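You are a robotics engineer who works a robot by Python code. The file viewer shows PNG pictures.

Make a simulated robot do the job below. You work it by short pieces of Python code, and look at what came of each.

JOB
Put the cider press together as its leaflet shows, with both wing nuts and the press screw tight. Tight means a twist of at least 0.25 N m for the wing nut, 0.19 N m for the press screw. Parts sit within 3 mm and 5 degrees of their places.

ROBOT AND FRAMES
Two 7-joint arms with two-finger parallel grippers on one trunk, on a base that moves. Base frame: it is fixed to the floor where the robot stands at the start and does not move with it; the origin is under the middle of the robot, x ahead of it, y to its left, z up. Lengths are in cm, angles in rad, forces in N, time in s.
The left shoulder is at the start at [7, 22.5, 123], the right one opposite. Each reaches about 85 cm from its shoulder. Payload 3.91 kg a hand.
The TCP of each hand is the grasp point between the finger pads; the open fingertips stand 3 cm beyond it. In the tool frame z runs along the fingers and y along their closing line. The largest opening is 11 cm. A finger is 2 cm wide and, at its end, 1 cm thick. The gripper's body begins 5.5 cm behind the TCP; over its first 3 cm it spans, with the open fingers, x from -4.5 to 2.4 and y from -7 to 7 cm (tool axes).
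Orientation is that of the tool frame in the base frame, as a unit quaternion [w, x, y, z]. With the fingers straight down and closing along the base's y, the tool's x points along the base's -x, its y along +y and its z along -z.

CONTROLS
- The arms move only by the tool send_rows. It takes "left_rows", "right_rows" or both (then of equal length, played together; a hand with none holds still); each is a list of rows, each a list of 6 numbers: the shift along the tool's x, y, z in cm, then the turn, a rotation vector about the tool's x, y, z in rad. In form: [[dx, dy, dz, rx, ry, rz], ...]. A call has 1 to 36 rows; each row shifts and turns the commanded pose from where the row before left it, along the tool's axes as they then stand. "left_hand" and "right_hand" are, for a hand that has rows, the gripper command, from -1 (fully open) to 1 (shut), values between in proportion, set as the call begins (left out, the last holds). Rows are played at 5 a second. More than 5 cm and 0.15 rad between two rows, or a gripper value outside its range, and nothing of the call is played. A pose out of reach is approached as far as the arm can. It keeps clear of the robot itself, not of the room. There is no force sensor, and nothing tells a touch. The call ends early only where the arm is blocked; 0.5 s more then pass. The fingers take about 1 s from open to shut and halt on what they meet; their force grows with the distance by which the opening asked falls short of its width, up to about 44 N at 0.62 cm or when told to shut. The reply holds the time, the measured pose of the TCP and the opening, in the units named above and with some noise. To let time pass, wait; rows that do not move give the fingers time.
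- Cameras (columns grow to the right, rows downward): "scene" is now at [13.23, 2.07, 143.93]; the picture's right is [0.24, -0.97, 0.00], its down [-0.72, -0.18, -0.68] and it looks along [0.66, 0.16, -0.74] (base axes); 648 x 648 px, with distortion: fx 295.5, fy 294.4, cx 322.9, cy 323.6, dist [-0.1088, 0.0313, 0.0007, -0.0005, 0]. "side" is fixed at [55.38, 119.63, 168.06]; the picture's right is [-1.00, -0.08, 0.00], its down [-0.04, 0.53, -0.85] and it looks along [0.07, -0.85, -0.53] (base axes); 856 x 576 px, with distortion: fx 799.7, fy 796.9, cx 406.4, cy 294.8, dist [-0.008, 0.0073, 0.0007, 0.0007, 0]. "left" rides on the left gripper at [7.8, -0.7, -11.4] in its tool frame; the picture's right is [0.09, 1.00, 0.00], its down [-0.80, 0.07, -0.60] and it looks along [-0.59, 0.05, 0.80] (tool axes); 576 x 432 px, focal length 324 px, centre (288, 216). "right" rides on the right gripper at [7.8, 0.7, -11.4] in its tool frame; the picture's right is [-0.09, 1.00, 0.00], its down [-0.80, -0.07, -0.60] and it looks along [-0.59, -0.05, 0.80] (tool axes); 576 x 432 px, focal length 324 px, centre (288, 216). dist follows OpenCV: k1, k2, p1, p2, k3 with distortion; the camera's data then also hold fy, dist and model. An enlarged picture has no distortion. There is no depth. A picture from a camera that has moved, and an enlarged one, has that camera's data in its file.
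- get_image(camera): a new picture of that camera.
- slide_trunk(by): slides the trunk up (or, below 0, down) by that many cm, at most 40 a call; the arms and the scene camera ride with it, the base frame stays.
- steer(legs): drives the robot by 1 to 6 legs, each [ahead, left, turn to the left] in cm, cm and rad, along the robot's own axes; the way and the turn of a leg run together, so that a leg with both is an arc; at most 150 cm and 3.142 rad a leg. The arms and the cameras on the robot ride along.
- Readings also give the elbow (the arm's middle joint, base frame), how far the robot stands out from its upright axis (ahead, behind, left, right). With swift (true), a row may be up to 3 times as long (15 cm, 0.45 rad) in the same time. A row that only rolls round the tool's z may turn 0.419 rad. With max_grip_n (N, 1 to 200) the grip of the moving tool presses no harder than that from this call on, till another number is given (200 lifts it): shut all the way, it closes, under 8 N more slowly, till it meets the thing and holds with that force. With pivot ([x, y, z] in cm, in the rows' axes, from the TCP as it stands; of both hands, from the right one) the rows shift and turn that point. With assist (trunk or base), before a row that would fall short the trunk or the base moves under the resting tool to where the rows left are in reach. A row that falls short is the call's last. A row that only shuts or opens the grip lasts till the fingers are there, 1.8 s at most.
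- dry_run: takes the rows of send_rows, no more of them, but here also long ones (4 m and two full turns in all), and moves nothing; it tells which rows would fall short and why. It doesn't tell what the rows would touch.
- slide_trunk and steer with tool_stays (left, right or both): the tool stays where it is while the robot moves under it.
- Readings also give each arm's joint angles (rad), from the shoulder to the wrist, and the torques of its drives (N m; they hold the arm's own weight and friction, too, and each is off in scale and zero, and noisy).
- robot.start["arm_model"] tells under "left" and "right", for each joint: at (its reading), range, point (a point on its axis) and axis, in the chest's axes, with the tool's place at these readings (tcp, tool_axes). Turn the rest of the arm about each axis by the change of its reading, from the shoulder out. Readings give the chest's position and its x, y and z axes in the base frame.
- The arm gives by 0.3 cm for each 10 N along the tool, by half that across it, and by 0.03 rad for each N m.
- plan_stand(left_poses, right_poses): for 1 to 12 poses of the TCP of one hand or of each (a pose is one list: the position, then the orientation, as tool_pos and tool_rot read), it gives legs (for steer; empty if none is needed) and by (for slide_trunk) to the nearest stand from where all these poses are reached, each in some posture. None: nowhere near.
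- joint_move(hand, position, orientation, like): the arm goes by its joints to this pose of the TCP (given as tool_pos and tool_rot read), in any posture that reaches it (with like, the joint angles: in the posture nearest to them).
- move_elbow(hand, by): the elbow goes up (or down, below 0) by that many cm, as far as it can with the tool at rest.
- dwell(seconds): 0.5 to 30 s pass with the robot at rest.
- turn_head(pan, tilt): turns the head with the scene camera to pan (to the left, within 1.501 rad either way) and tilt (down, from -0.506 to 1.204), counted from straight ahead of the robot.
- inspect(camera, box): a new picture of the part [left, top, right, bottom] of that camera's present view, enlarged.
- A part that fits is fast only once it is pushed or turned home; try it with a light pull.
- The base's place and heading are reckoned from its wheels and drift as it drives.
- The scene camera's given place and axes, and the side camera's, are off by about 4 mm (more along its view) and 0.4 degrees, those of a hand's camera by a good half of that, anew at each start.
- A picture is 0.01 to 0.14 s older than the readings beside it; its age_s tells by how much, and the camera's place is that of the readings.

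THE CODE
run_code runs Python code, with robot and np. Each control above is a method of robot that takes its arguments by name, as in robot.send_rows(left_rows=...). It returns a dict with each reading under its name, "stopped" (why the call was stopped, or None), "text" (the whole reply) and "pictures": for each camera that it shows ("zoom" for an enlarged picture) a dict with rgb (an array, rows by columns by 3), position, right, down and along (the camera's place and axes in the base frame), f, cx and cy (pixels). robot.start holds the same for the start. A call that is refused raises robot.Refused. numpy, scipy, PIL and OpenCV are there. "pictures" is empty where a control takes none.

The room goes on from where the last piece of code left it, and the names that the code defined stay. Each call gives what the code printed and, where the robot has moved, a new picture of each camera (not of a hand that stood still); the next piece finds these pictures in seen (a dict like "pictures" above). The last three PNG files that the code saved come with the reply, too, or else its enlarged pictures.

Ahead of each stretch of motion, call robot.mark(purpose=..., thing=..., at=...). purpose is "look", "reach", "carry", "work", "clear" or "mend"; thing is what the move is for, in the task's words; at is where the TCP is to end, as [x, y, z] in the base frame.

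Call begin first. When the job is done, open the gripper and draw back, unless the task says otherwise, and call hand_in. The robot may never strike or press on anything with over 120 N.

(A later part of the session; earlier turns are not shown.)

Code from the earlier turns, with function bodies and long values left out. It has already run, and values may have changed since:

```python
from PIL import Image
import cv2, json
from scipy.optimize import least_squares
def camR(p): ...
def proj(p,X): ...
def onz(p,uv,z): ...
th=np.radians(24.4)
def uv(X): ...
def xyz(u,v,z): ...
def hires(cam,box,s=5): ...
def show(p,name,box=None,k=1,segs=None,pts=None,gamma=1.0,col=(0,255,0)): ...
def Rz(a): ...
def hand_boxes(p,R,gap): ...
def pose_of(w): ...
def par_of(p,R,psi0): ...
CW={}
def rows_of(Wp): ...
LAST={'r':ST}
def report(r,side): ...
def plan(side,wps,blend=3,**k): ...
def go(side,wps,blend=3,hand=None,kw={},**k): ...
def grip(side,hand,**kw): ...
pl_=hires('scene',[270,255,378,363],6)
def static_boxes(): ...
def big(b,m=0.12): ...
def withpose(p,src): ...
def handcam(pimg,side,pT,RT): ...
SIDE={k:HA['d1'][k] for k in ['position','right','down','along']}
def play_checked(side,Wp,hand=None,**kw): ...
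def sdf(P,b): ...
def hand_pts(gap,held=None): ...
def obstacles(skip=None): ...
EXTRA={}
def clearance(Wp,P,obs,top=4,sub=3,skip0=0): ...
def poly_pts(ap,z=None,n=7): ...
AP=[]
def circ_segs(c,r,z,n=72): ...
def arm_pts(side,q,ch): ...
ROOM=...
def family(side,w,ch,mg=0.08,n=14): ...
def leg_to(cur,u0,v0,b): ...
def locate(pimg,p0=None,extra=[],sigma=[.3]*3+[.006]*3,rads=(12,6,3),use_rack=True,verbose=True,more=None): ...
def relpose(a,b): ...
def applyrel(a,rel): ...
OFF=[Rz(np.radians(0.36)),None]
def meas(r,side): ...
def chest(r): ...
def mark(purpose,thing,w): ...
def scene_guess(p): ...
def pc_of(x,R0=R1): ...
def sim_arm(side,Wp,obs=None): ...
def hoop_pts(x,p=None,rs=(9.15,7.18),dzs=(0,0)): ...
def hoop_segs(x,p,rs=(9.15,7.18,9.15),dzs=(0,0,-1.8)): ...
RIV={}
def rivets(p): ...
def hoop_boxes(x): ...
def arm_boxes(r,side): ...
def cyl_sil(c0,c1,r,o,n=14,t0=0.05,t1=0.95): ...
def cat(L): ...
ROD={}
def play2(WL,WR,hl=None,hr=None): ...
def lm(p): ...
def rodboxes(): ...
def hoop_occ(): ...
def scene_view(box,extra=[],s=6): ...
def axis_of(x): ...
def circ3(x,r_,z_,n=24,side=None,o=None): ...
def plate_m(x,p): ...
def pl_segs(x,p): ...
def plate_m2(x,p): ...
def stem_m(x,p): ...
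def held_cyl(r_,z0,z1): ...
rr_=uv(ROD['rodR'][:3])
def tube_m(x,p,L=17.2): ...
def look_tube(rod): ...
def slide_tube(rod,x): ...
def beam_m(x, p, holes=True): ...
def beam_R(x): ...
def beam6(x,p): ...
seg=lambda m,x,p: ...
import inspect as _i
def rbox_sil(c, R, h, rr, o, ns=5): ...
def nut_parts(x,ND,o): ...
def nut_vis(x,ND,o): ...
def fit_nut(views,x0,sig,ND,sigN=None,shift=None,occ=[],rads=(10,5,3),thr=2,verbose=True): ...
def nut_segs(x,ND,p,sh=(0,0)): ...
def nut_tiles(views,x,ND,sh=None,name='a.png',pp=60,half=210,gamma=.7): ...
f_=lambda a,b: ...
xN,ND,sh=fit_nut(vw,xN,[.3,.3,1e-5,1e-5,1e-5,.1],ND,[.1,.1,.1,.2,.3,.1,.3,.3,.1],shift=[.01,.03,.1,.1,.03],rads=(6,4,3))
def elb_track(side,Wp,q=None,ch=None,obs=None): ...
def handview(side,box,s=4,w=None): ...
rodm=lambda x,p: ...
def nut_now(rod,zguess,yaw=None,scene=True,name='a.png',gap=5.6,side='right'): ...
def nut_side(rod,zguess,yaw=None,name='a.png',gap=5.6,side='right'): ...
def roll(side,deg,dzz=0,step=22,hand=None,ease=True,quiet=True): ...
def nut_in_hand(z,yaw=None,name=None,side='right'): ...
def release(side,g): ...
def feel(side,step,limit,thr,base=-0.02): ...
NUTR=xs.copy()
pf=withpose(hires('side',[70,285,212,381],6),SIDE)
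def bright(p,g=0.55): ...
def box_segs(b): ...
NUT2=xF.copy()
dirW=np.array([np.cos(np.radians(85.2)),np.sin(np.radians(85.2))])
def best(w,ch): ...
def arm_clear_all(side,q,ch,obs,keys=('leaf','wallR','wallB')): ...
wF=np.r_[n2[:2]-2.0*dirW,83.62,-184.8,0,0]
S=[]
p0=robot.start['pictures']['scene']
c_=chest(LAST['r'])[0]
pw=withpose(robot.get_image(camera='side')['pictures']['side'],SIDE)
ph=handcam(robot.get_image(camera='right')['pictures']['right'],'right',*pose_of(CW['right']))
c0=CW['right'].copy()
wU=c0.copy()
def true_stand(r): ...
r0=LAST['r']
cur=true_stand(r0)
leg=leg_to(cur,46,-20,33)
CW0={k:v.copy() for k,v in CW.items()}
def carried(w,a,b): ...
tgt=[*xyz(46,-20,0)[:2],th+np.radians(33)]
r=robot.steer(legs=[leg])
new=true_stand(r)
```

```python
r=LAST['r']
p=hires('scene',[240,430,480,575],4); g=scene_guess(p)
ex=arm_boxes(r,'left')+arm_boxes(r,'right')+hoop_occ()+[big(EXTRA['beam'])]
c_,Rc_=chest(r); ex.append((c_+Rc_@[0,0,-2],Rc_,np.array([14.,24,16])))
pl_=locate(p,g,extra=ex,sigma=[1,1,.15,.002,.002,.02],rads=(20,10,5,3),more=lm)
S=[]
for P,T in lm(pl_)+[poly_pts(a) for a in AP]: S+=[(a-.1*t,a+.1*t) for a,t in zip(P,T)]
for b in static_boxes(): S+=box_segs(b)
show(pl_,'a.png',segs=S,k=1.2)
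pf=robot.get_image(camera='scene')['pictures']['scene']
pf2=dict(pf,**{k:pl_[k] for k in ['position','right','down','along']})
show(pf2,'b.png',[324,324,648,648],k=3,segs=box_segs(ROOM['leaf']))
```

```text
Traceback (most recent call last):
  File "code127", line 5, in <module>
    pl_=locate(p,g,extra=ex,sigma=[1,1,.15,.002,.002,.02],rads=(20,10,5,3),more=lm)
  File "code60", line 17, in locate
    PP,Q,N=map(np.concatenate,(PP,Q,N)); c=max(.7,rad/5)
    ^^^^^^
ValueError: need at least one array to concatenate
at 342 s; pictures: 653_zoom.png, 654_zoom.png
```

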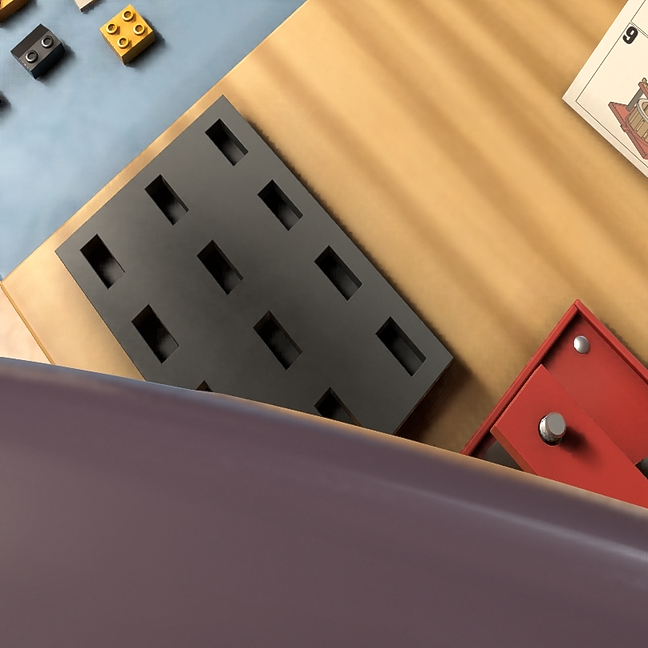

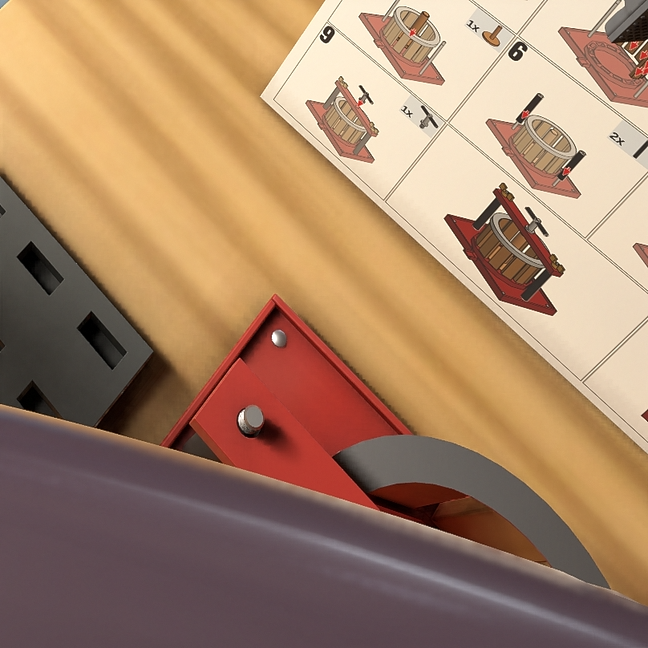

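```python
im=p['rgb'].copy(); h,w=im.shape[:2]; print(h,w)
cv2.fillPoly(im,[np.array([(0,346),(330,410),(648,495),(w,592),(w,h),(0,h)],np.int32)],(0,0,0)); pm=dict(p,rgb=im); g=scene_guess(pm)
ex=ex[:-1]
pl_=locate(pm,g,extra=ex,sigma=[1,1,.15,.002,.002,.02],rads=(20,10,5,3),more=lm)
S=[]
for P,T in lm(pl_)+[poly_pts(a) for a in AP]: S+=[(a-.1*t,a+.1*t) for a,t in zip(P,T)]
for b in static_boxes(): S+=box_segs(b)
show(pl_,'a.png',segs=S,k=1.2)
pf=robot.get_image(camera='scene')['pictures']['scene']
pf2=dict(pf,**{k:pl_[k] for k in ['position','right','down','along']})
show(pf2,'b.png',[324,324,648,648],k=3,segs=box_segs(ROOM['leaf']))
```

```text
653 948
locate n 61 med 0.21 d [0.269 1.004 0.064] [-0.036 -0.036 -1.896] sd [0.118 0.099 0.119]
at 342 s; pictures: a.png, b.png
```

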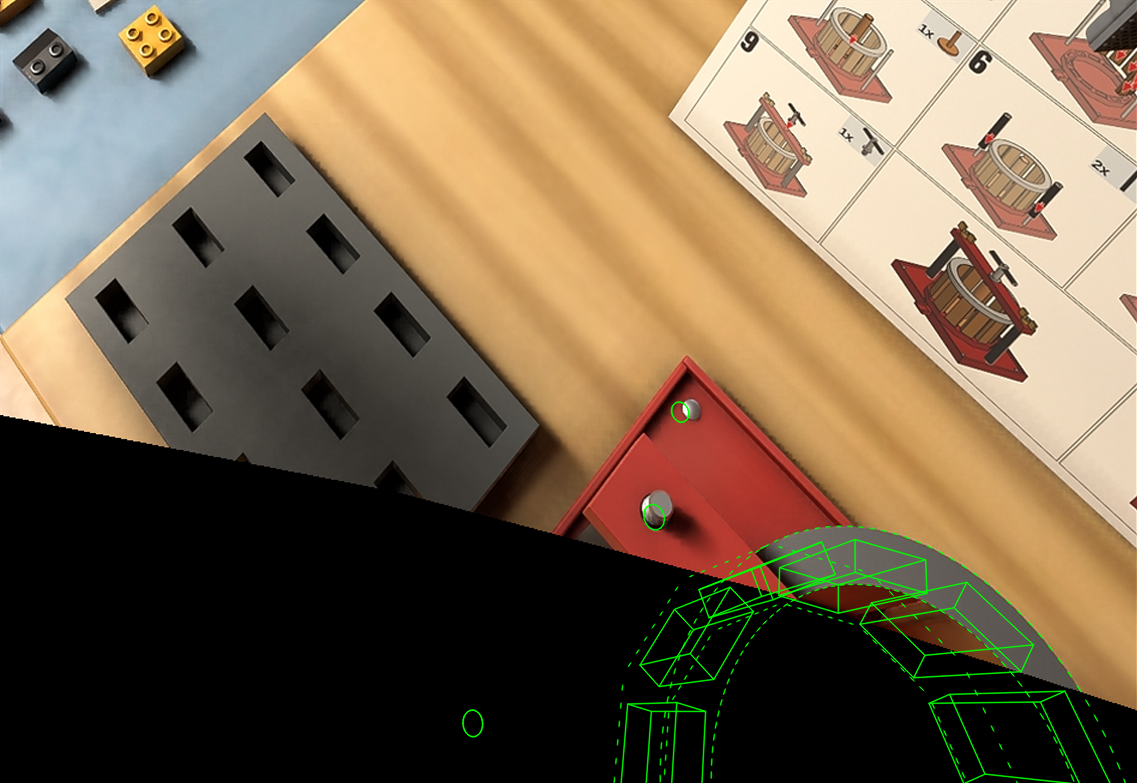

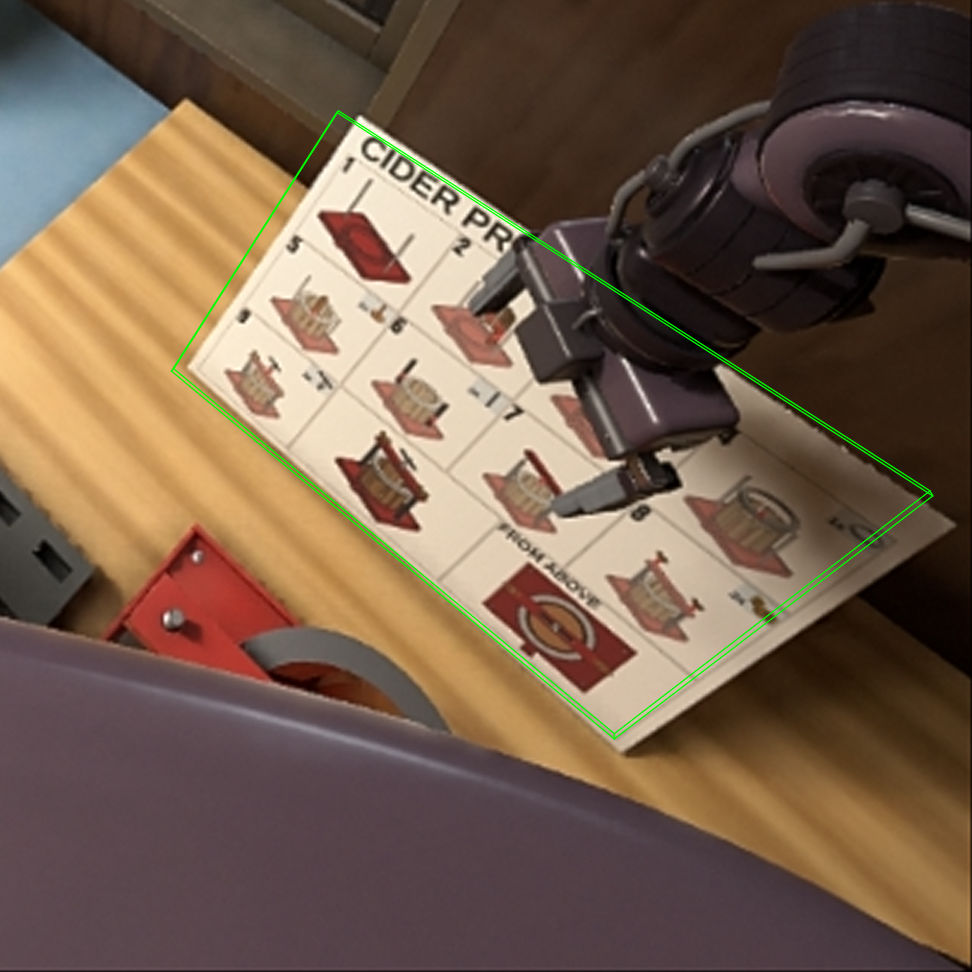

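```python
c,R,h=ROOM['leaf']
LC=np.array([c+R@[-0.15,sy*21.05,sz*15.1] for sy,sz in [(1,1),(1,-1),(-1,-1),(-1,1)]])
sdn=withpose(hires('side',[110,200,310,520],4),SIDE)
Image.fromarray(np.hstack([show(sdn,None,[*(q-25),*(q+25.2)],k=5,pts=LC)[:250,:250] for q in proj(sdn,LC)])).save('c.png')
print([uv(a).round(2) for a in LC],RIV)
obs_px=[(pf,np.array([324+359/3,324+117/3]),LC[0]),(pf,np.array([324+187/3,324+367/3]),LC[1]),(pf,np.array([324+626/3,324+754/3]),LC[2]),(pf,np.array([324+956/3,324+524/3]),LC[3]),
        (p,np.array([691,409])/1.2,None),(p,np.array([659,503])/1.2,ROD['rodL'][:3])]
Pr=rivets(g)[0] if isinstance(rivets(g),tuple) else rivets(g)
```

```text
[array([102.87,  -3.55, 106.42]), array([87.67, -3.55, 80.33]), array([ 87.67, -45.65,  80.33]), array([102.87, -45.65, 106.42])] {'FL': array([58.681, 11.005, 81.995,  0.468]), 'FR': array([ 69.594, -13.074,  81.988,   0.456]), 'BR': array([85.425, -5.817, 81.996,  0.459]), 'BL': array([74.555, 18.222, 81.991,  0.462])}
at 342 s; pictures: c.png
```

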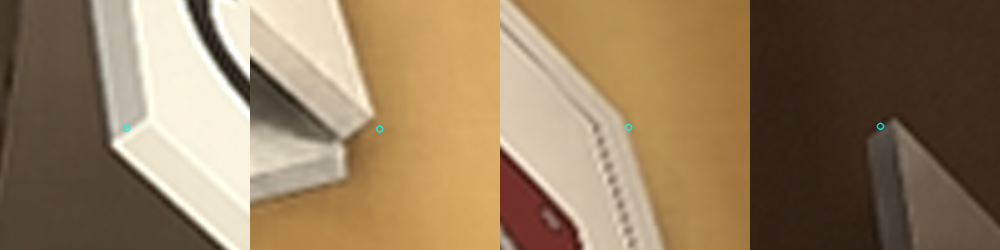

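```python
obs_px[4]=(p,np.array([691,409])/1.2,RIV['BL'][:3]+[0,0,.1])
def shifted(pp,d):
    q=scene_guess(pp); c0_=np.r_[new[:2],0]; D=Rz(d[2]); Rn=camR(q)@D.T
    return dict(q,position=c0_+np.r_[d[:2],0]+D@(q['position']-c0_),right=Rn[0],down=Rn[1],along=Rn[2])
def res(d): return np.concatenate([(proj(shifted(a,d),X_)-b)*(295/a['f'])*(1 if a is pf else 2) for a,b,X_ in obs_px])
s=least_squares(res,np.zeros(3)); print(uv(np.r_[s.x[:2],0]),np.degrees(s.x[2]),s.fun.round(2),res(np.zeros(3)).round(1))
dd=s.x
# cross-check with the hand camera
D=Rz(dd[2]); c0_=np.r_[new[:2],0]
OFF_old=[OFF[0].copy(),OFF[1].copy()]
OFF[0]=D@OFF_old[0]; OFF[1]=c0_+np.r_[dd[:2],0]+D@(OFF_old[1]-c0_)
for sd_ in CW:
    CW[sd_]=par_of(*meas(r,sd_),CW[sd_][3]); print(sd_,CW[sd_])
ph=hires('right',[280,0,576,260],2); g2=handcam(ph,'right',*pose_of(CW['right']))
pT,RT=pose_of(CW['right'])
pl2=locate(ph,g2,extra=hand_boxes(pT,RT,11)+hoop_occ()+[big(EXTRA['beam'])],sigma=[.5,.5,.2,.005,.005,.005],rads=(8,5,3),more=lm)
S=[]
for P,T in lm(g2): S+=[(a-.1*t,a+.1*t) for a,t in zip(P,T)]
show(g2,'a.png',segs=S,gamma=.6)
show(shifted(pf,np.zeros(3)),'b.png',[324,324,648,648],k=3,segs=box_segs(ROOM['leaf'])+S)
```

```text
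[0.116 0.119 0.   ] 0.49234561109940617 [ 0.23 -0.23 -0.14  0.63 -1.71  0.23  0.45 -0.18 -0.22 -0.57  0.53  0.33] [-2.  -1.7 -1.5 -0.5 -3.3 -3.1 -3.6 -4.6 -2.5 -3.8 -1.9 -3.6]
right [ 89.17  -22.658 112.    -39.419  -0.129  -0.098]
left [ 50.902  24.846 107.02  115.126   0.      0.   ]
locate n 282 med 0.21 d [-0.087  0.077  0.057] [ 0.219 -0.13   0.295] sd [0.033 0.035 0.034]
at 342 s; pictures: a.png, b.png
```

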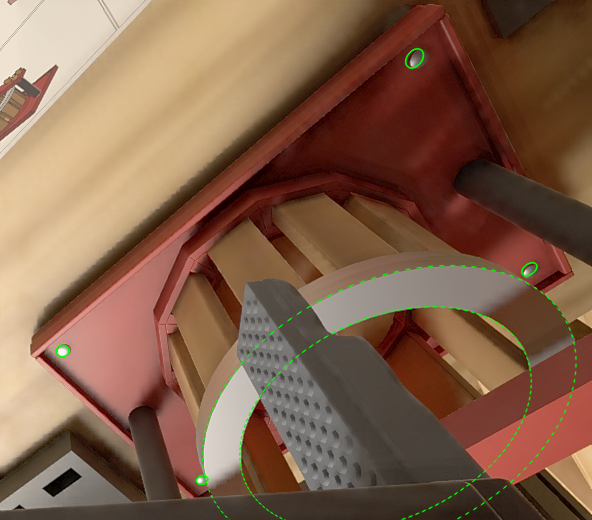

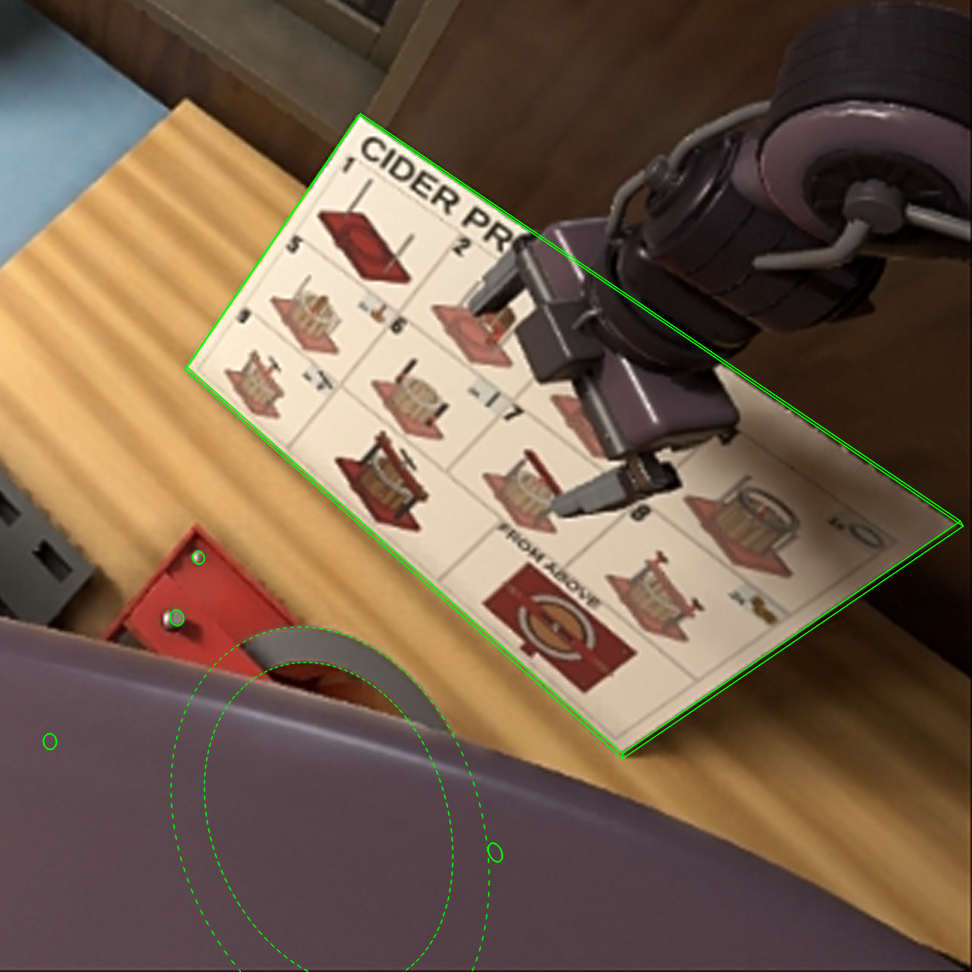

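```python
CW['right'][3:]=[-39.5,0,0]; CW['left'][4:]=0
wA=wF.copy(); wA[2]=88.5; wA[:2]-=0.3*dirW
c0=CW['right']
for wps,bl in [([np.r_[97,-54,114,-140,0,0],np.r_[106.5,-56,101,-180,0,0],wA],[(10,6),(6,5)]),
               ([np.r_[100,-55,113,-150,0,0],np.r_[107.3,-55,99,-182,0,0],wA],[(12,7),(7,5)])]:
    Wp=plan('right',wps,blend=bl,w=0.7); clearance(Wp,hand_pts(11),{**obstacles(),**ROOM},top=5)
    E=elb_track('right',np.r_[Wp,[wF]]); print(len(Wp),E[:,7].round(1)); print(E[-1].round(2)); print(E[:,-1].max())
    print(robot.dry_run(right_rows=rows_of(np.r_[Wp,[wF]]))['text'])
clearance(np.array([wA,wF]),hand_pts(11),{**obstacles(),**ROOM},top=5)
```

```text
clear 24 rows [('leaf', (2.2, 17.3)), ('wallB', (2.31, 24.0)), ('leafbase', (5.26, 24.0)), ('table', (5.55, 24.0)), ('strut', (8.53, 24.0))]
25 [16.1 15.7 14.4 12.5 10.4  8.7  8.1  7.8  7.6  7.2  3.5  3.2  3.   2.9  3.   3.2  3.7  4.6  5.7  4.8  3.9  3.5  3.2  3.1  3.   2.1]
[ 107.72  -53.22   83.62 -184.8    86.5   -49.97  129.83    2.11    0.78    1.04   -1.72    0.68   -0.7     0.32    2.05    0.  ]
0.50369348202841
right hand would fall short: row 6, 7, 8, 9, 10, 11, 12 (row 6: joint 3, 5 at its end (1 is at the shoulder); short by 0.9 cm and 0.035 rad; another posture of the arm reaches the last pose; with assist the robot looks for a place from which the rows are in reach)
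clear 24 rows [('leaf', (1.93, 17.3)), ('wallB', (2.31, 24.0)), ('leafbase', (5.26, 24.0)), ('table', (5.55, 24.0)), ('strut', (8.53, 24.0))]
25 [16.1 15.7 14.5 12.7 10.8  9.1  8.5  8.   7.5  5.3  4.3  3.9  3.7  3.6  3.6  3.7  4.1  4.7  5.9  4.6  3.6  3.2  3.1  3.   3.   2.2]
[ 107.72  -53.22   83.62 -184.8    86.35  -50.02  129.59    2.22    0.76    1.03   -1.66    0.67   -0.72    0.31    2.02    0.  ]
0.3802056001151303
right hand would fall short: row 7, 8, 9, 10, 11, 12 (row 7: joint 5 at its end (1 is at the shoulder); short by 2.2 cm and 0.122 rad; another posture of the arm reaches the last pose; with assist the robot looks for a place from which the rows are in reach)
clear 1 rows [('table', (0.67, 1.0)), ('leafbase', (0.85, 1.0)), ('leaf', (2.03, 1.0)), ('wallB', (2.28, 1.0)), ('strut', (8.24, 1.0))]
at 342 s; pictures: scene, side
```

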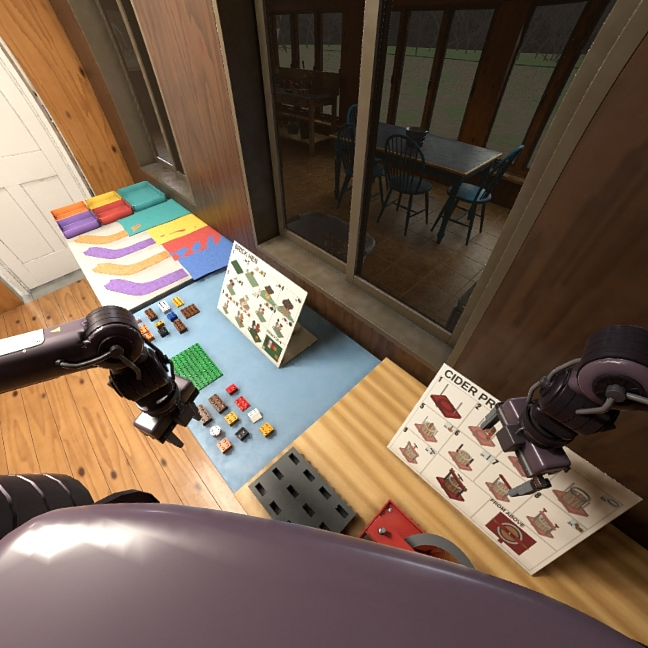

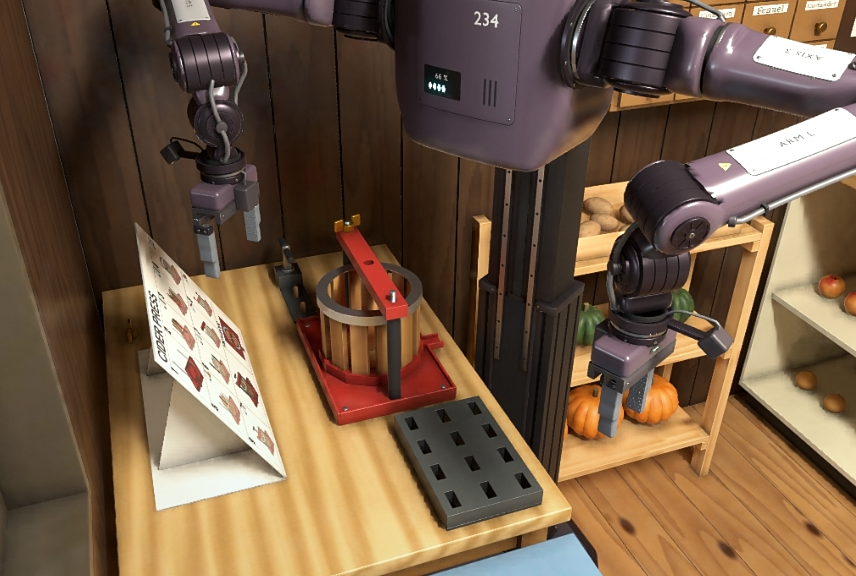

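```python
for wps,bl in [([np.r_[102,-35,112.5,-95,0,0],np.r_[104.5,-56,112,-165,0,0],np.r_[107.2,-55.5,98,-183,0,0],wA],[(10,8),(5,6),(6,5)]),
               ([np.r_[100,-33,112,-90,0,0],np.r_[103,-56.5,111,-165,0,0],np.r_[107,-55.5,97,-183,0,0],wA],[(10,10),(6,6),(6,5)])]:
    Wp=plan('right',wps,blend=bl,w=0.7); clearance(Wp,hand_pts(11),{**obstacles(),**ROOM},top=5)
    E=elb_track('right',np.r_[Wp,[wF]]); print(len(Wp),E[:,7].round(1)); print(E[-1].round(2)); print(E[:,-1].max()); print(E[::3,8:15].round(2))
    print(robot.dry_run(right_rows=rows_of(np.r_[Wp,[wF]]))['text'])
```

```text
clear 25 rows [('leaf', (2.2, 16.3)), ('wallB', (2.31, 25.0)), ('leafbase', (5.26, 25.0)), ('table', (5.55, 25.0)), ('strut', (8.53, 25.0))]
26 [16.1 15.8 14.9 13.7 12.5 11.5 10.7 10.   9.3  8.7  8.2  7.   6.   5.1  0.3  5.2  5.   5.   5.3  4.7  4.1  3.6  3.3  3.1  3.   3.   2.4]
[ 107.72  -53.22   83.62 -184.8    86.18  -50.05  129.32    2.36    0.73    1.03   -1.6     0.66   -0.75    0.29    1.98    0.  ]
0.4533566347405964
[[ 1.79  1.16 -1.96  2.23 -1.37 -0.05  0.74]
 [ 1.8   1.25 -1.97  2.17 -1.39 -0.04  0.79]
 [ 1.97  1.37 -2.13  2.02 -1.39 -0.    0.93]
 [ 2.32  1.46 -2.49  1.87 -1.39  0.02  1.11]
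 [ 2.31  1.53 -2.49  1.68 -1.39  0.01  1.28]
 [ 1.07  1.71 -1.25  1.63 -1.39  0.06  1.49]
 [ 1.02  1.68 -1.36  1.43 -1.24  0.1   1.74]
 [ 0.9   1.45 -1.5   1.18 -0.99  0.15  1.94]
 [ 0.8   1.23 -1.56  0.93 -0.83  0.2   2.  ]]
right hand would fall short: row 12, 13, 14, 15 (row 12: joint 5 at its end (1 is at the shoulder); short by 2.2 cm and 0.122 rad; another posture of the arm reaches the last pose; with assist the robot looks for a place from which the rows are in reach)
clear 25 rows [('leaf', (2.29, 16.7)), ('wallB', (2.31, 25.0)), ('leafbase', (5.26, 25.0)), ('table', (5.55, 25.0)), ('strut', (8.53, 25.0))]
26 [16.1 15.8 15.1 13.9 12.7 11.7 10.8  9.9  9.1  8.3  7.8  6.5  5.4  5.4  4.9  4.6  4.4  4.5  5.   5.6  4.7  4.   3.4  3.2  3.1  3.   2.1]
[ 107.72  -53.22   83.62 -184.8    86.46  -49.99  129.76    2.14    0.77    1.04   -1.7     0.68   -0.7     0.32    2.04    0.  ]
0.08473985850276486
[[ 1.79  1.16 -1.96  2.23 -1.37 -0.05  0.74]
 [ 1.8   1.24 -1.97  2.18 -1.38 -0.04  0.8 ]
 [ 1.91  1.37 -2.08  2.05 -1.39 -0.02  0.96]
 [ 2.33  1.48 -2.49  1.93 -1.39 -0.01  1.13]
 [ 2.5   1.57 -2.49  1.75 -1.39 -0.03  1.3 ]
 [ 1.13  1.75 -1.35  1.7  -1.35  0.05  1.5 ]
 [ 1.09  1.71 -1.46  1.48 -1.21  0.1   1.73]
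 [ 0.98  1.46 -1.61  1.2  -0.96  0.16  1.95]
 [ 0.86  1.23 -1.67  0.94 -0.8   0.23  2.04]]
every row is in reach
at 342 s; pictures: scene, side
```

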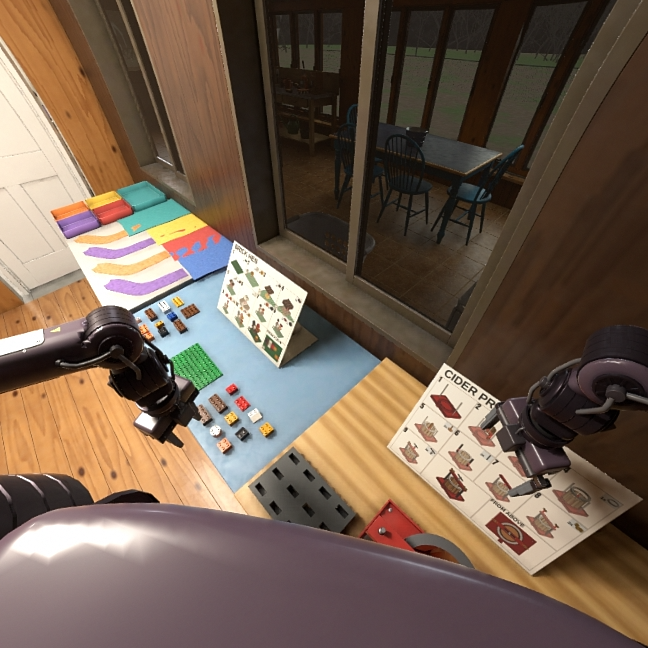

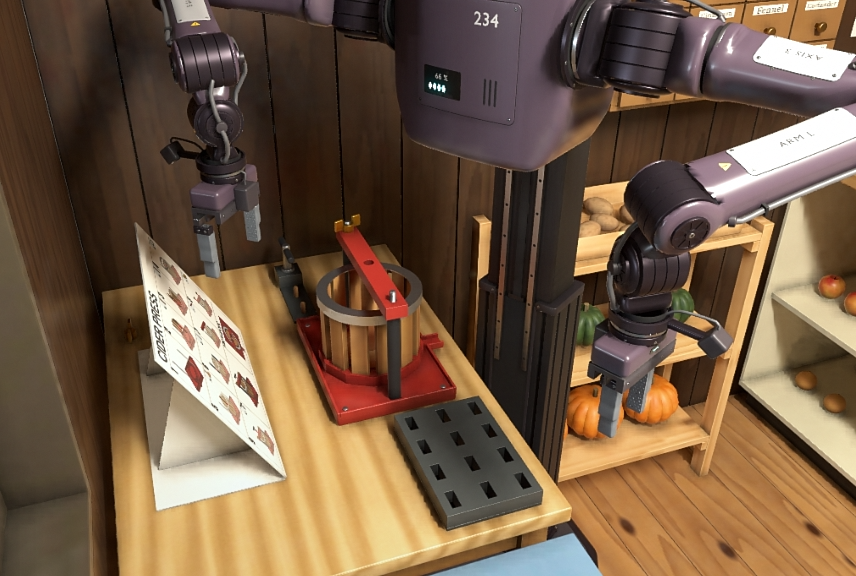

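```python
for wps,bl in [([np.r_[94,-44,107,-110,0,0],np.r_[100,-56.5,102,-160,0,0],np.r_[107,-55,93,-183,0,0],wA],[(10,6),(5,5),(5,3)]),
               ([np.r_[96,-44,108.5,-110,0,0],np.r_[101,-57,104,-160,0,0],np.r_[107,-55.3,94,-183,0,0],wA],[(10,6),(5,5),(5,3)]),
               ([np.r_[93,-40,106,-100,0,0],np.r_[98,-56.5,99,-160,0,0],np.r_[106.5,-55,91.5,-183,0,0],wA],[(10,8),(5,5),(4,2)])]:
    Wp=plan('right',wps,blend=bl,w=0.7); clearance(Wp,hand_pts(11),{**obstacles(),**ROOM},top=5)
    E=elb_track('right',np.r_[Wp,[wF]]); print(len(Wp),E[:,7].round(1)); print(E[-1].round(2)); print(E[:,-1].max()); print(E[:,12].round(2))
    print(robot.dry_run(right_rows=rows_of(np.r_[Wp,[wF]]))['text'])
```

```text
clear 23 rows [('leaf', (0.24, 10.7)), ('wallB', (2.31, 23.0)), ('leafbase', (5.26, 23.0)), ('table', (5.55, 23.0)), ('strut', (8.53, 23.0))]
24 [16.1 15.7 14.6 12.8 10.8  9.   7.4  6.1  5.1  4.4  3.8  3.4  3.2  3.1  3.1  3.2  3.5  4.2  5.6  5.6  4.3  3.3  3.1  3.   1.2]
[ 107.72  -53.22   83.62 -184.8    88.57  -48.41  132.41    1.25    1.06    1.     -2.4     0.8    -0.33    0.47    2.49    0.  ]
6.686101436288734e-05
[-1.37 -1.37 -1.37 -1.37 -1.37 -1.37 -1.37 -1.37 -1.36 -1.35 -1.34 -1.32 -1.3  -1.28 -1.25 -1.22 -1.18 -1.12 -1.   -0.83 -0.66 -0.55 -0.5  -0.48 -0.33]
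every row is in reach
clear 23 rows [('leaf', (-0.22, 10.3)), ('wallB', (2.31, 23.0)), ('leafbase', (5.26, 23.0)), ('table', (5.55, 23.0)), ('strut', (8.53, 23.0))]
24 [16.1 15.7 14.5 12.7 10.7  9.   7.5  6.3  5.4  4.7  4.2  3.9  3.6  3.5  3.5  3.6  3.9  4.6  6.1  5.3  3.9  3.3  3.1  3.   1.4]
[ 107.72  -53.22   83.62 -184.8    87.84  -49.18  131.65    1.37    0.97    1.03   -2.17    0.77   -0.47    0.43    2.33    0.  ]
8.851957252630411e-05
[-1.37 -1.37 -1.37 -1.38 -1.38 -1.39 -1.39 -1.39 -1.37 -1.35 -1.33 -1.31 -1.29 -1.26 -1.24 -1.21 -1.17 -1.1  -1.   -0.88 -0.76 -0.67 -0.62 -0.61 -0.47]
every row is in reach
clear 23 rows [('leaf', (-0.23, 10.7)), ('wallB', (2.31, 23.0)), ('leafbase', (5.26, 23.0)), ('table', (5.55, 23.0)), ('strut', (6.43, 12.3))]
24 [16.1 15.8 14.7 13.1 11.2  9.5  8.1  6.8  5.8  5.   4.4  3.9  3.6  3.4  3.3  3.3  3.4  3.9  5.2  5.3  4.9  3.8  3.2  3.   1.2]
[ 107.72  -53.22   83.62 -184.8    88.56  -48.41  132.41    1.25    1.06    1.     -2.39    0.8    -0.33    0.47    2.49    0.  ]
9.297993404545645e-05
[-1.37 -1.37 -1.37 -1.36 -1.36 -1.35 -1.34 -1.32 -1.31 -1.29 -1.26 -1.24 -1.21 -1.18 -1.15 -1.11 -1.08 -1.02 -0.93 -0.78 -0.63 -0.54 -0.49 -0.48 -0.33]
every row is in reach
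at 342 s; pictures: scene, side
```

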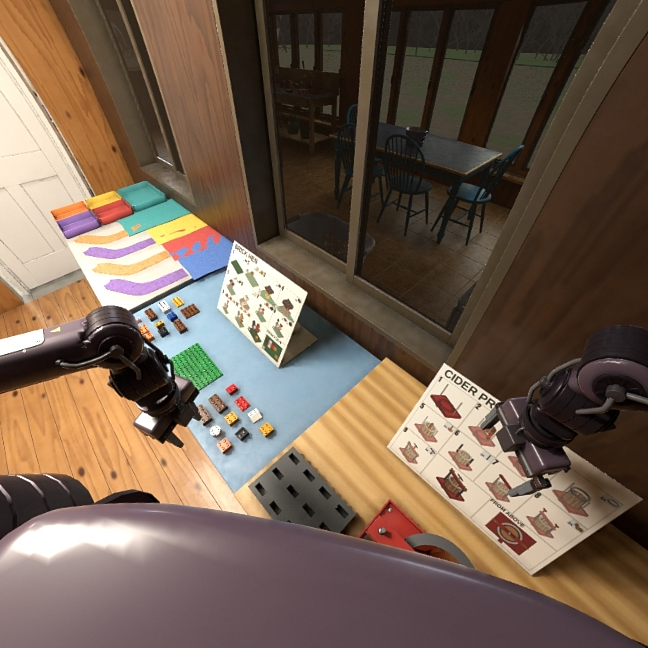

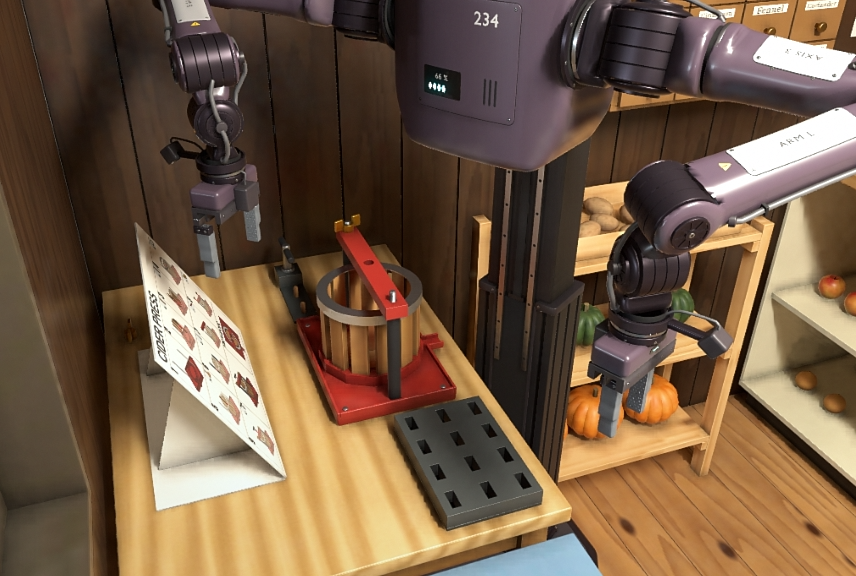

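```python
best_=None
for a in [(92,-46,108.5,-115),(93,-47,109.5,-115),(91,-46,107,-120)]:
  for b in [(97,-58,104,-160),(99,-58.5,105,-160),(96,-58,101,-165)]:
    wps=[np.r_[a,0,0],np.r_[b,0,0],np.r_[107,-55.5,94,-183,0,0],wA]
    Wp=plan('right',wps,blend=[(10,5),(5,5),(5,3)],w=0.7); cl=clearance(Wp,hand_pts(11),{'leaf':ROOM['leaf']},top=1)
    E=elb_track('right',Wp); print(a,b,len(Wp),'arm',E[:,7].min().round(1),'e',E[:,-1].max().round(4),'j5',E[:,12].min().round(2),'j4',E[:,11].max().round(2))
```

```text
clear 24 rows [('leaf', (2.32, 24.0))]
(92, -46, 108.5, -115) (97, -58, 104, -160) 25 arm 2.3 e 0.2669 j5 -1.39 j4 2.27
clear 24 rows [('leaf', (2.32, 24.0))]
(92, -46, 108.5, -115) (99, -58.5, 105, -160) 25 arm 2.4 e 0.257 j5 -1.39 j4 2.27
clear 24 rows [('leaf', (2.32, 24.0))]
(92, -46, 108.5, -115) (96, -58, 101, -165) 25 arm 2.3 e 0.0218 j5 -1.39 j4 2.27
clear 24 rows [('leaf', (2.32, 24.0))]
(93, -47, 109.5, -115) (97, -58, 104, -160) 25 arm 2.5 e 0.0374 j5 -1.39 j4 2.26
clear 24 rows [('leaf', (2.32, 24.0))]
(93, -47, 109.5, -115) (99, -58.5, 105, -160) 25 arm 2.6 e 0.0366 j5 -1.39 j4 2.26
clear 24 rows [('leaf', (2.32, 24.0))]
(93, -47, 109.5, -115) (96, -58, 101, -165) 25 arm 2.5 e 0.3373 j5 -1.39 j4 2.26
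clear 24 rows [('leaf', (2.32, 24.0))]
(91, -46, 107, -120) (97, -58, 104, -160) 25 arm 2.1 e 0.0001 j5 -1.39 j4 2.27
clear 24 rows [('leaf', (2.32, 24.0))]
(91, -46, 107, -120) (99, -58.5, 105, -160) 25 arm 2.2 e 0.0001 j5 -1.39 j4 2.27
clear 24 rows [('leaf', (2.32, 24.0))]
(91, -46, 107, -120) (96, -58, 101, -165) 25 arm 2.0 e 0.0001 j5 -1.39 j4 2.27
at 342 s; pictures: none, as the robot has not moved
```

```python
wps=[np.r_[91.7,-46,107,-120,0,0],np.r_[98.5,-58.5,103.5,-160,0,0],np.r_[107,-55.7,94,-183,0,0],wA]
Wp=plan('right',wps,blend=[(10,5),(5,5),(5,3)],w=0.66,v=16); 
cl=clearance(Wp[:-6],hand_pts(11),{**obstacles(),**ROOM},top=3); E=elb_track('right',Wp); print(len(Wp),E[:,7].min(),E[:,-1].max())
assert cl>2 and E[:,7].min()>2
mark('reach','wing nut',wF)
r=play_checked('right',Wp)
print(arm_clear_all('right',np.array(r['right_joint angles']),chest(r),ROOM))
print(elb_track('right',np.linspace(wA,wF,4)).round(2))
```

```text
clear 19 rows [('leaf', (2.71, 11.7)), ('wallB', (7.89, 19.0)), ('wallR', (8.59, 18.0))]
26 2.242318843441776 9.062267516812643e-05
right t 347.6 stop None meas [ 107.678  -53.304   88.41  -184.322    0.036    0.471] err [-0.013  0.214 -0.09   0.478  0.036  0.471] gap 10.99 q [ 1.14  1.2  -2.13  0.99 -0.64  0.33  2.21] elb [ 86. -53. 136.] chest z 141.76
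{'leaf': 4.1, 'wallR': 13.8, 'wallB': 3.1}
[[ 107.69  -53.52   88.5  -184.8    87.13  -52.99  135.64    3.      1.14    1.21   -2.12    1.     -0.64    0.32    2.22    0.  ]
 [ 107.7   -53.42   86.87 -184.8    87.48  -52.02  134.44    3.      1.09    1.16   -2.12    0.94   -0.6     0.35    2.24    0.  ]
 [ 107.71  -53.32   85.25 -184.8    87.71  -50.99  133.08    2.49    1.03    1.11   -2.12    0.87   -0.55    0.37    2.27    0.  ]
 [ 107.72  -53.22   83.62 -184.8    87.8   -49.89  131.56    1.56    0.97    1.05   -2.12    0.79   -0.51    0.4     2.29    0.  ]]
at 348 s; pictures: scene, right, side
```

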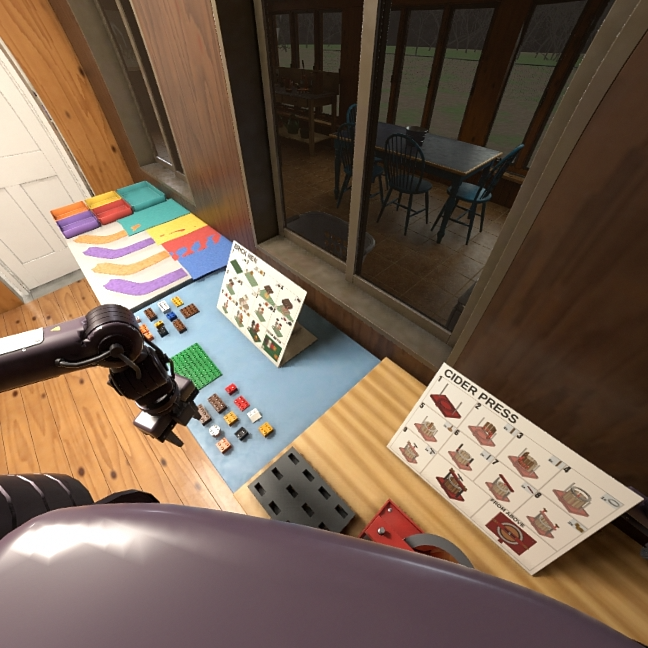

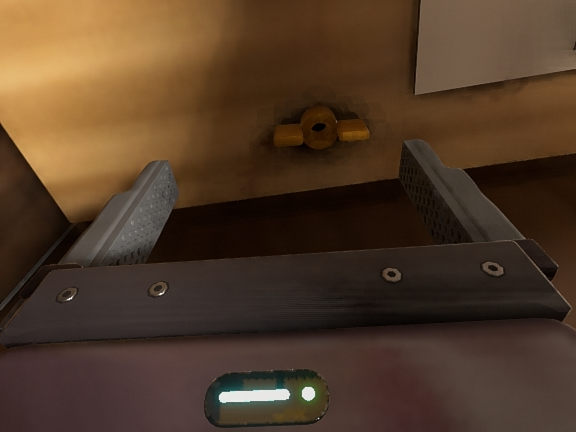

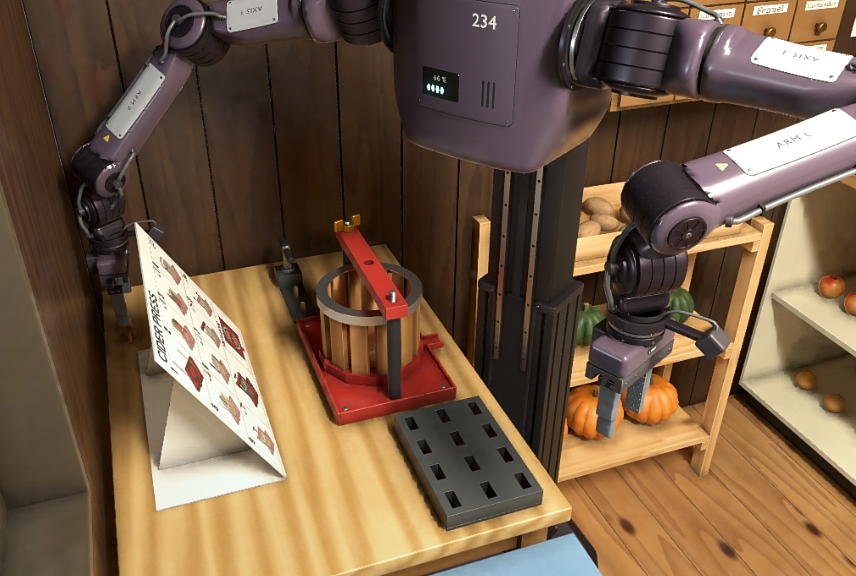

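```python
ph=bright(handview('right',[250,75,394,183],4),0.6); pT,RT=pose_of(CW['right'])
x0=NUT2.copy()
xa,_,_=fit_nut([ph],x0,[.4,.4,.5,1e-5,1e-5,.1],ND,rads=(20,10,5,4),thr=1.2)
xb,_,_=fit_nut([ph],np.r_[xa[:2],79.92,xa[3:]],[.4,.4,1e-5,1e-5,1e-5,.1],ND,rads=(8,5,4),thr=1.2)
for x in (xa,xb): print('in tool',RT.T@(x[:3]-pT),'world',uv(x[:3]),np.degrees(x[5]-th))
show(ph,'a.png',segs=nut_segs(xa,ND,ph),k=1.5)
pw=withpose(hires('side',[50,135,200,350],4),SIDE)
r=LAST['r']; P=arm_pts('right',np.array(r['right_joint angles']),chest(r))[0]
S=circ_segs(P[4],5,P[4][2])+circ_segs(P[5],4.7,P[5][2])+circ_segs(P[6],4.7,P[6][2])
show(pw,'b.png',segs=S,gamma=.55,k=1.2,pts=[P[4],P[5],P[6],pT+RT@[0,0,3]])
```

```text
nut n [81] med 0.58 sd [0.01  0.007 0.03  0.003] shifts [0. 0.]
nut n [80] med 0.81 sd [0.004 0.005 0.003] shifts [0. 0.]
in tool [0.132 2.01  8.264] world [107.727 -51.505  80.236] 84.54644339596805
in tool [0.029 2.047 8.58 ] world [107.833 -51.476  79.92 ] 85.14170936970955
at 348 s; pictures: a.png, b.png
```

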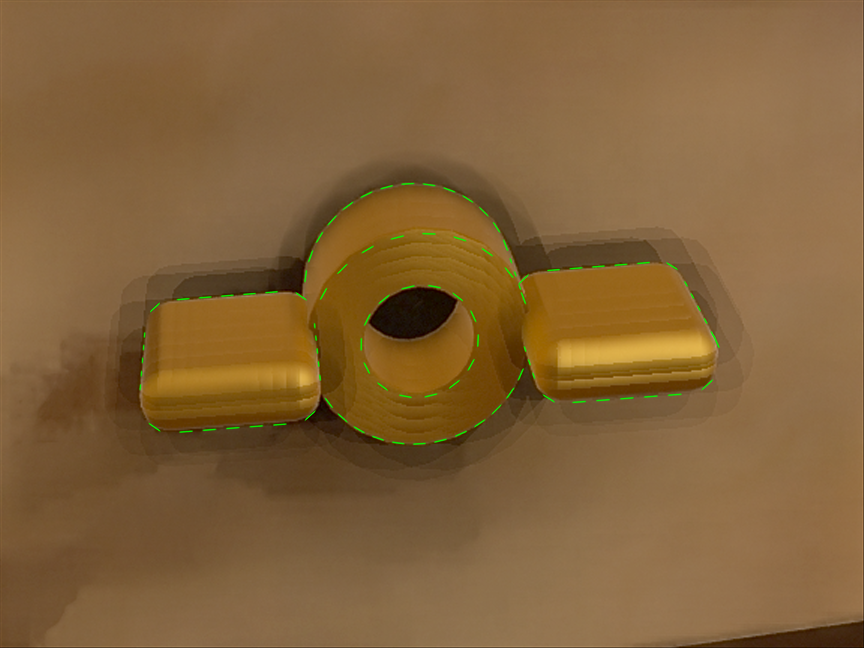

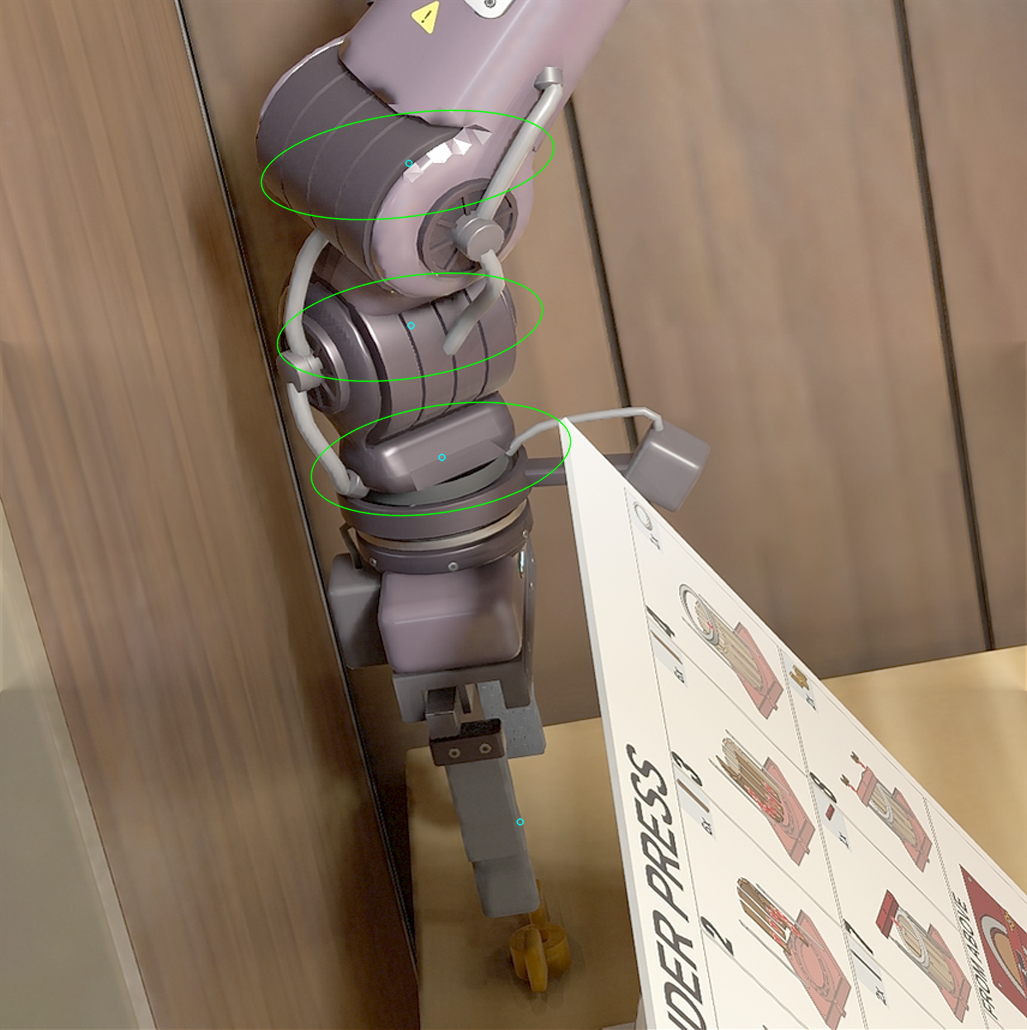

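```python
q=np.array(r['right_joint angles']); ch=chest(r); P,A,T=arm_pts('right',q,ch)
print('axis5',uv(A[4]).round(2),'axis6',uv(A[5]).round(2))
def wrist_pts(q,ch):
    P,A,T=arm_pts('right',q,ch); out=[]
    for j,hl,rad in [(4,4.9,3.4),(5,4.3,3.3)]:
        a=A[j]; e1=np.cross(a,[0,0,1.]); e1/=np.linalg.norm(e1); e2=np.cross(a,e1); an=np.linspace(0,2*np.pi,24,endpoint=False)
        C=np.outer(np.cos(an),e1)+np.outer(np.sin(an),e2)
        for s_ in(-1,1): out+=[P[j]+s_*a*(hl-.6)+rad*C,P[j]+s_*a*hl+(rad-.7)*C]
    a=A[4]*np.sign(uv(A[4])[1]); dn=(P[5]-P[4])/7.5
    an=np.linspace(0,2*np.pi,12,endpoint=False); e1=np.cross(a,dn)
    out.append(P[4]+a*6.4+.85*(np.outer(np.cos(an),e1)+np.outer(np.sin(an),dn)))
    out.append(np.array([P[4]+a*k+dn*d for k,d in [(6.2,1),(6.3,2),(5.8,3),(5,4.2),(4.2,5.4),(3.4,6.5)]]))
    return out
show(pw,'b.png',[150,0,520,420],gamma=.55,k=2.5,pts=np.concatenate(wrist_pts(q,ch)))
wG=CW['right'].copy(); wG[:2]+=uv(RT@[0.11,-0.05,0])[:2]; wG[2]-=4.58; wG[3]-=0.4
wt=wG.copy(); wt[2]-=0.25; wt[1]+=0.25
for qq in family('right',wt,ch,n=10):
    W_=wrist_pts(qq,ch); d=[sdf(w_,ROOM['leaf']).min() for w_ in W_]
    print(qq.round(2),'elb z %.1f'%arm_pts('right',qq,ch)[0][3][2],'j5 %.1f j6 %.1f hub %.1f cable %.1f'%(min(d[:4]),min(d[4:8]),d[8],d[9]),'wall %.1f'%sdf(np.concatenate(W_),ROOM['wallB']).min())
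```

```text
axis5 [ 0.51 -0.8   0.32] axis6 [ 0.85  0.53 -0.01]
[ 1.1   1.02 -2.43  0.84 -0.33  0.45 -3.78] elb z 132.7 j5 0.9 j6 5.8 hub 1.5 cable 2.1 wall 2.9
[ 1.06  1.04 -2.32  0.83 -0.4   0.44 -3.85] elb z 132.4 j5 1.3 j6 6.1 hub 0.9 cable 1.6 wall 2.9
[ 1.01  1.05 -2.22  0.82 -0.46  0.42 -3.92] elb z 132.1 j5 1.7 j6 6.4 hub 0.4 cable 1.2 wall 2.9
[ 0.97  1.06 -2.11  0.8  -0.52  0.4  -3.99] elb z 131.7 j5 2.2 j6 6.7 hub 0.3 cable 0.9 wall 2.8
[ 0.92  1.06 -2.    0.78 -0.57  0.37 -4.05] elb z 131.2 j5 2.5 j6 6.9 hub 0.4 cable 0.6 wall 2.8
[ 0.87  1.07 -1.89  0.77 -0.62  0.35 -4.12] elb z 130.8 j5 2.5 j6 6.6 hub 0.6 cable 0.7 wall 2.8
[ 0.82  1.07 -1.78  0.75 -0.67  0.32 -4.18] elb z 130.3 j5 2.5 j6 6.3 hub 0.9 cable 1.1 wall 2.8
[ 0.77  1.06 -1.67  0.73 -0.72  0.29 -4.24] elb z 129.8 j5 2.4 j6 6.0 hub 1.4 cable 1.6 wall 2.9
[ 0.72  1.06 -1.55  0.71 -0.76  0.25 -4.3 ] elb z 129.4 j5 2.4 j6 5.8 hub 2.0 cable 2.0 wall 2.9
[ 0.67  1.05 -1.44  0.68 -0.81  0.21 -4.37] elb z 128.9 j5 2.5 j6 5.5 hub 2.5 cable 2.5 wall 3.0
[ 0.63  1.04 -1.33  0.66 -0.85  0.17 -4.43] elb z 128.4 j5 2.8 j6 5.3 hub 3.1 cable 3.1 wall 3.1
[ 0.58  1.03 -1.22  0.64 -0.88  0.12 -4.49] elb z 127.8 j5 3.1 j6 5.1 hub 3.7 cable 3.6 wall 3.2
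at 348 s; pictures: b.png
```

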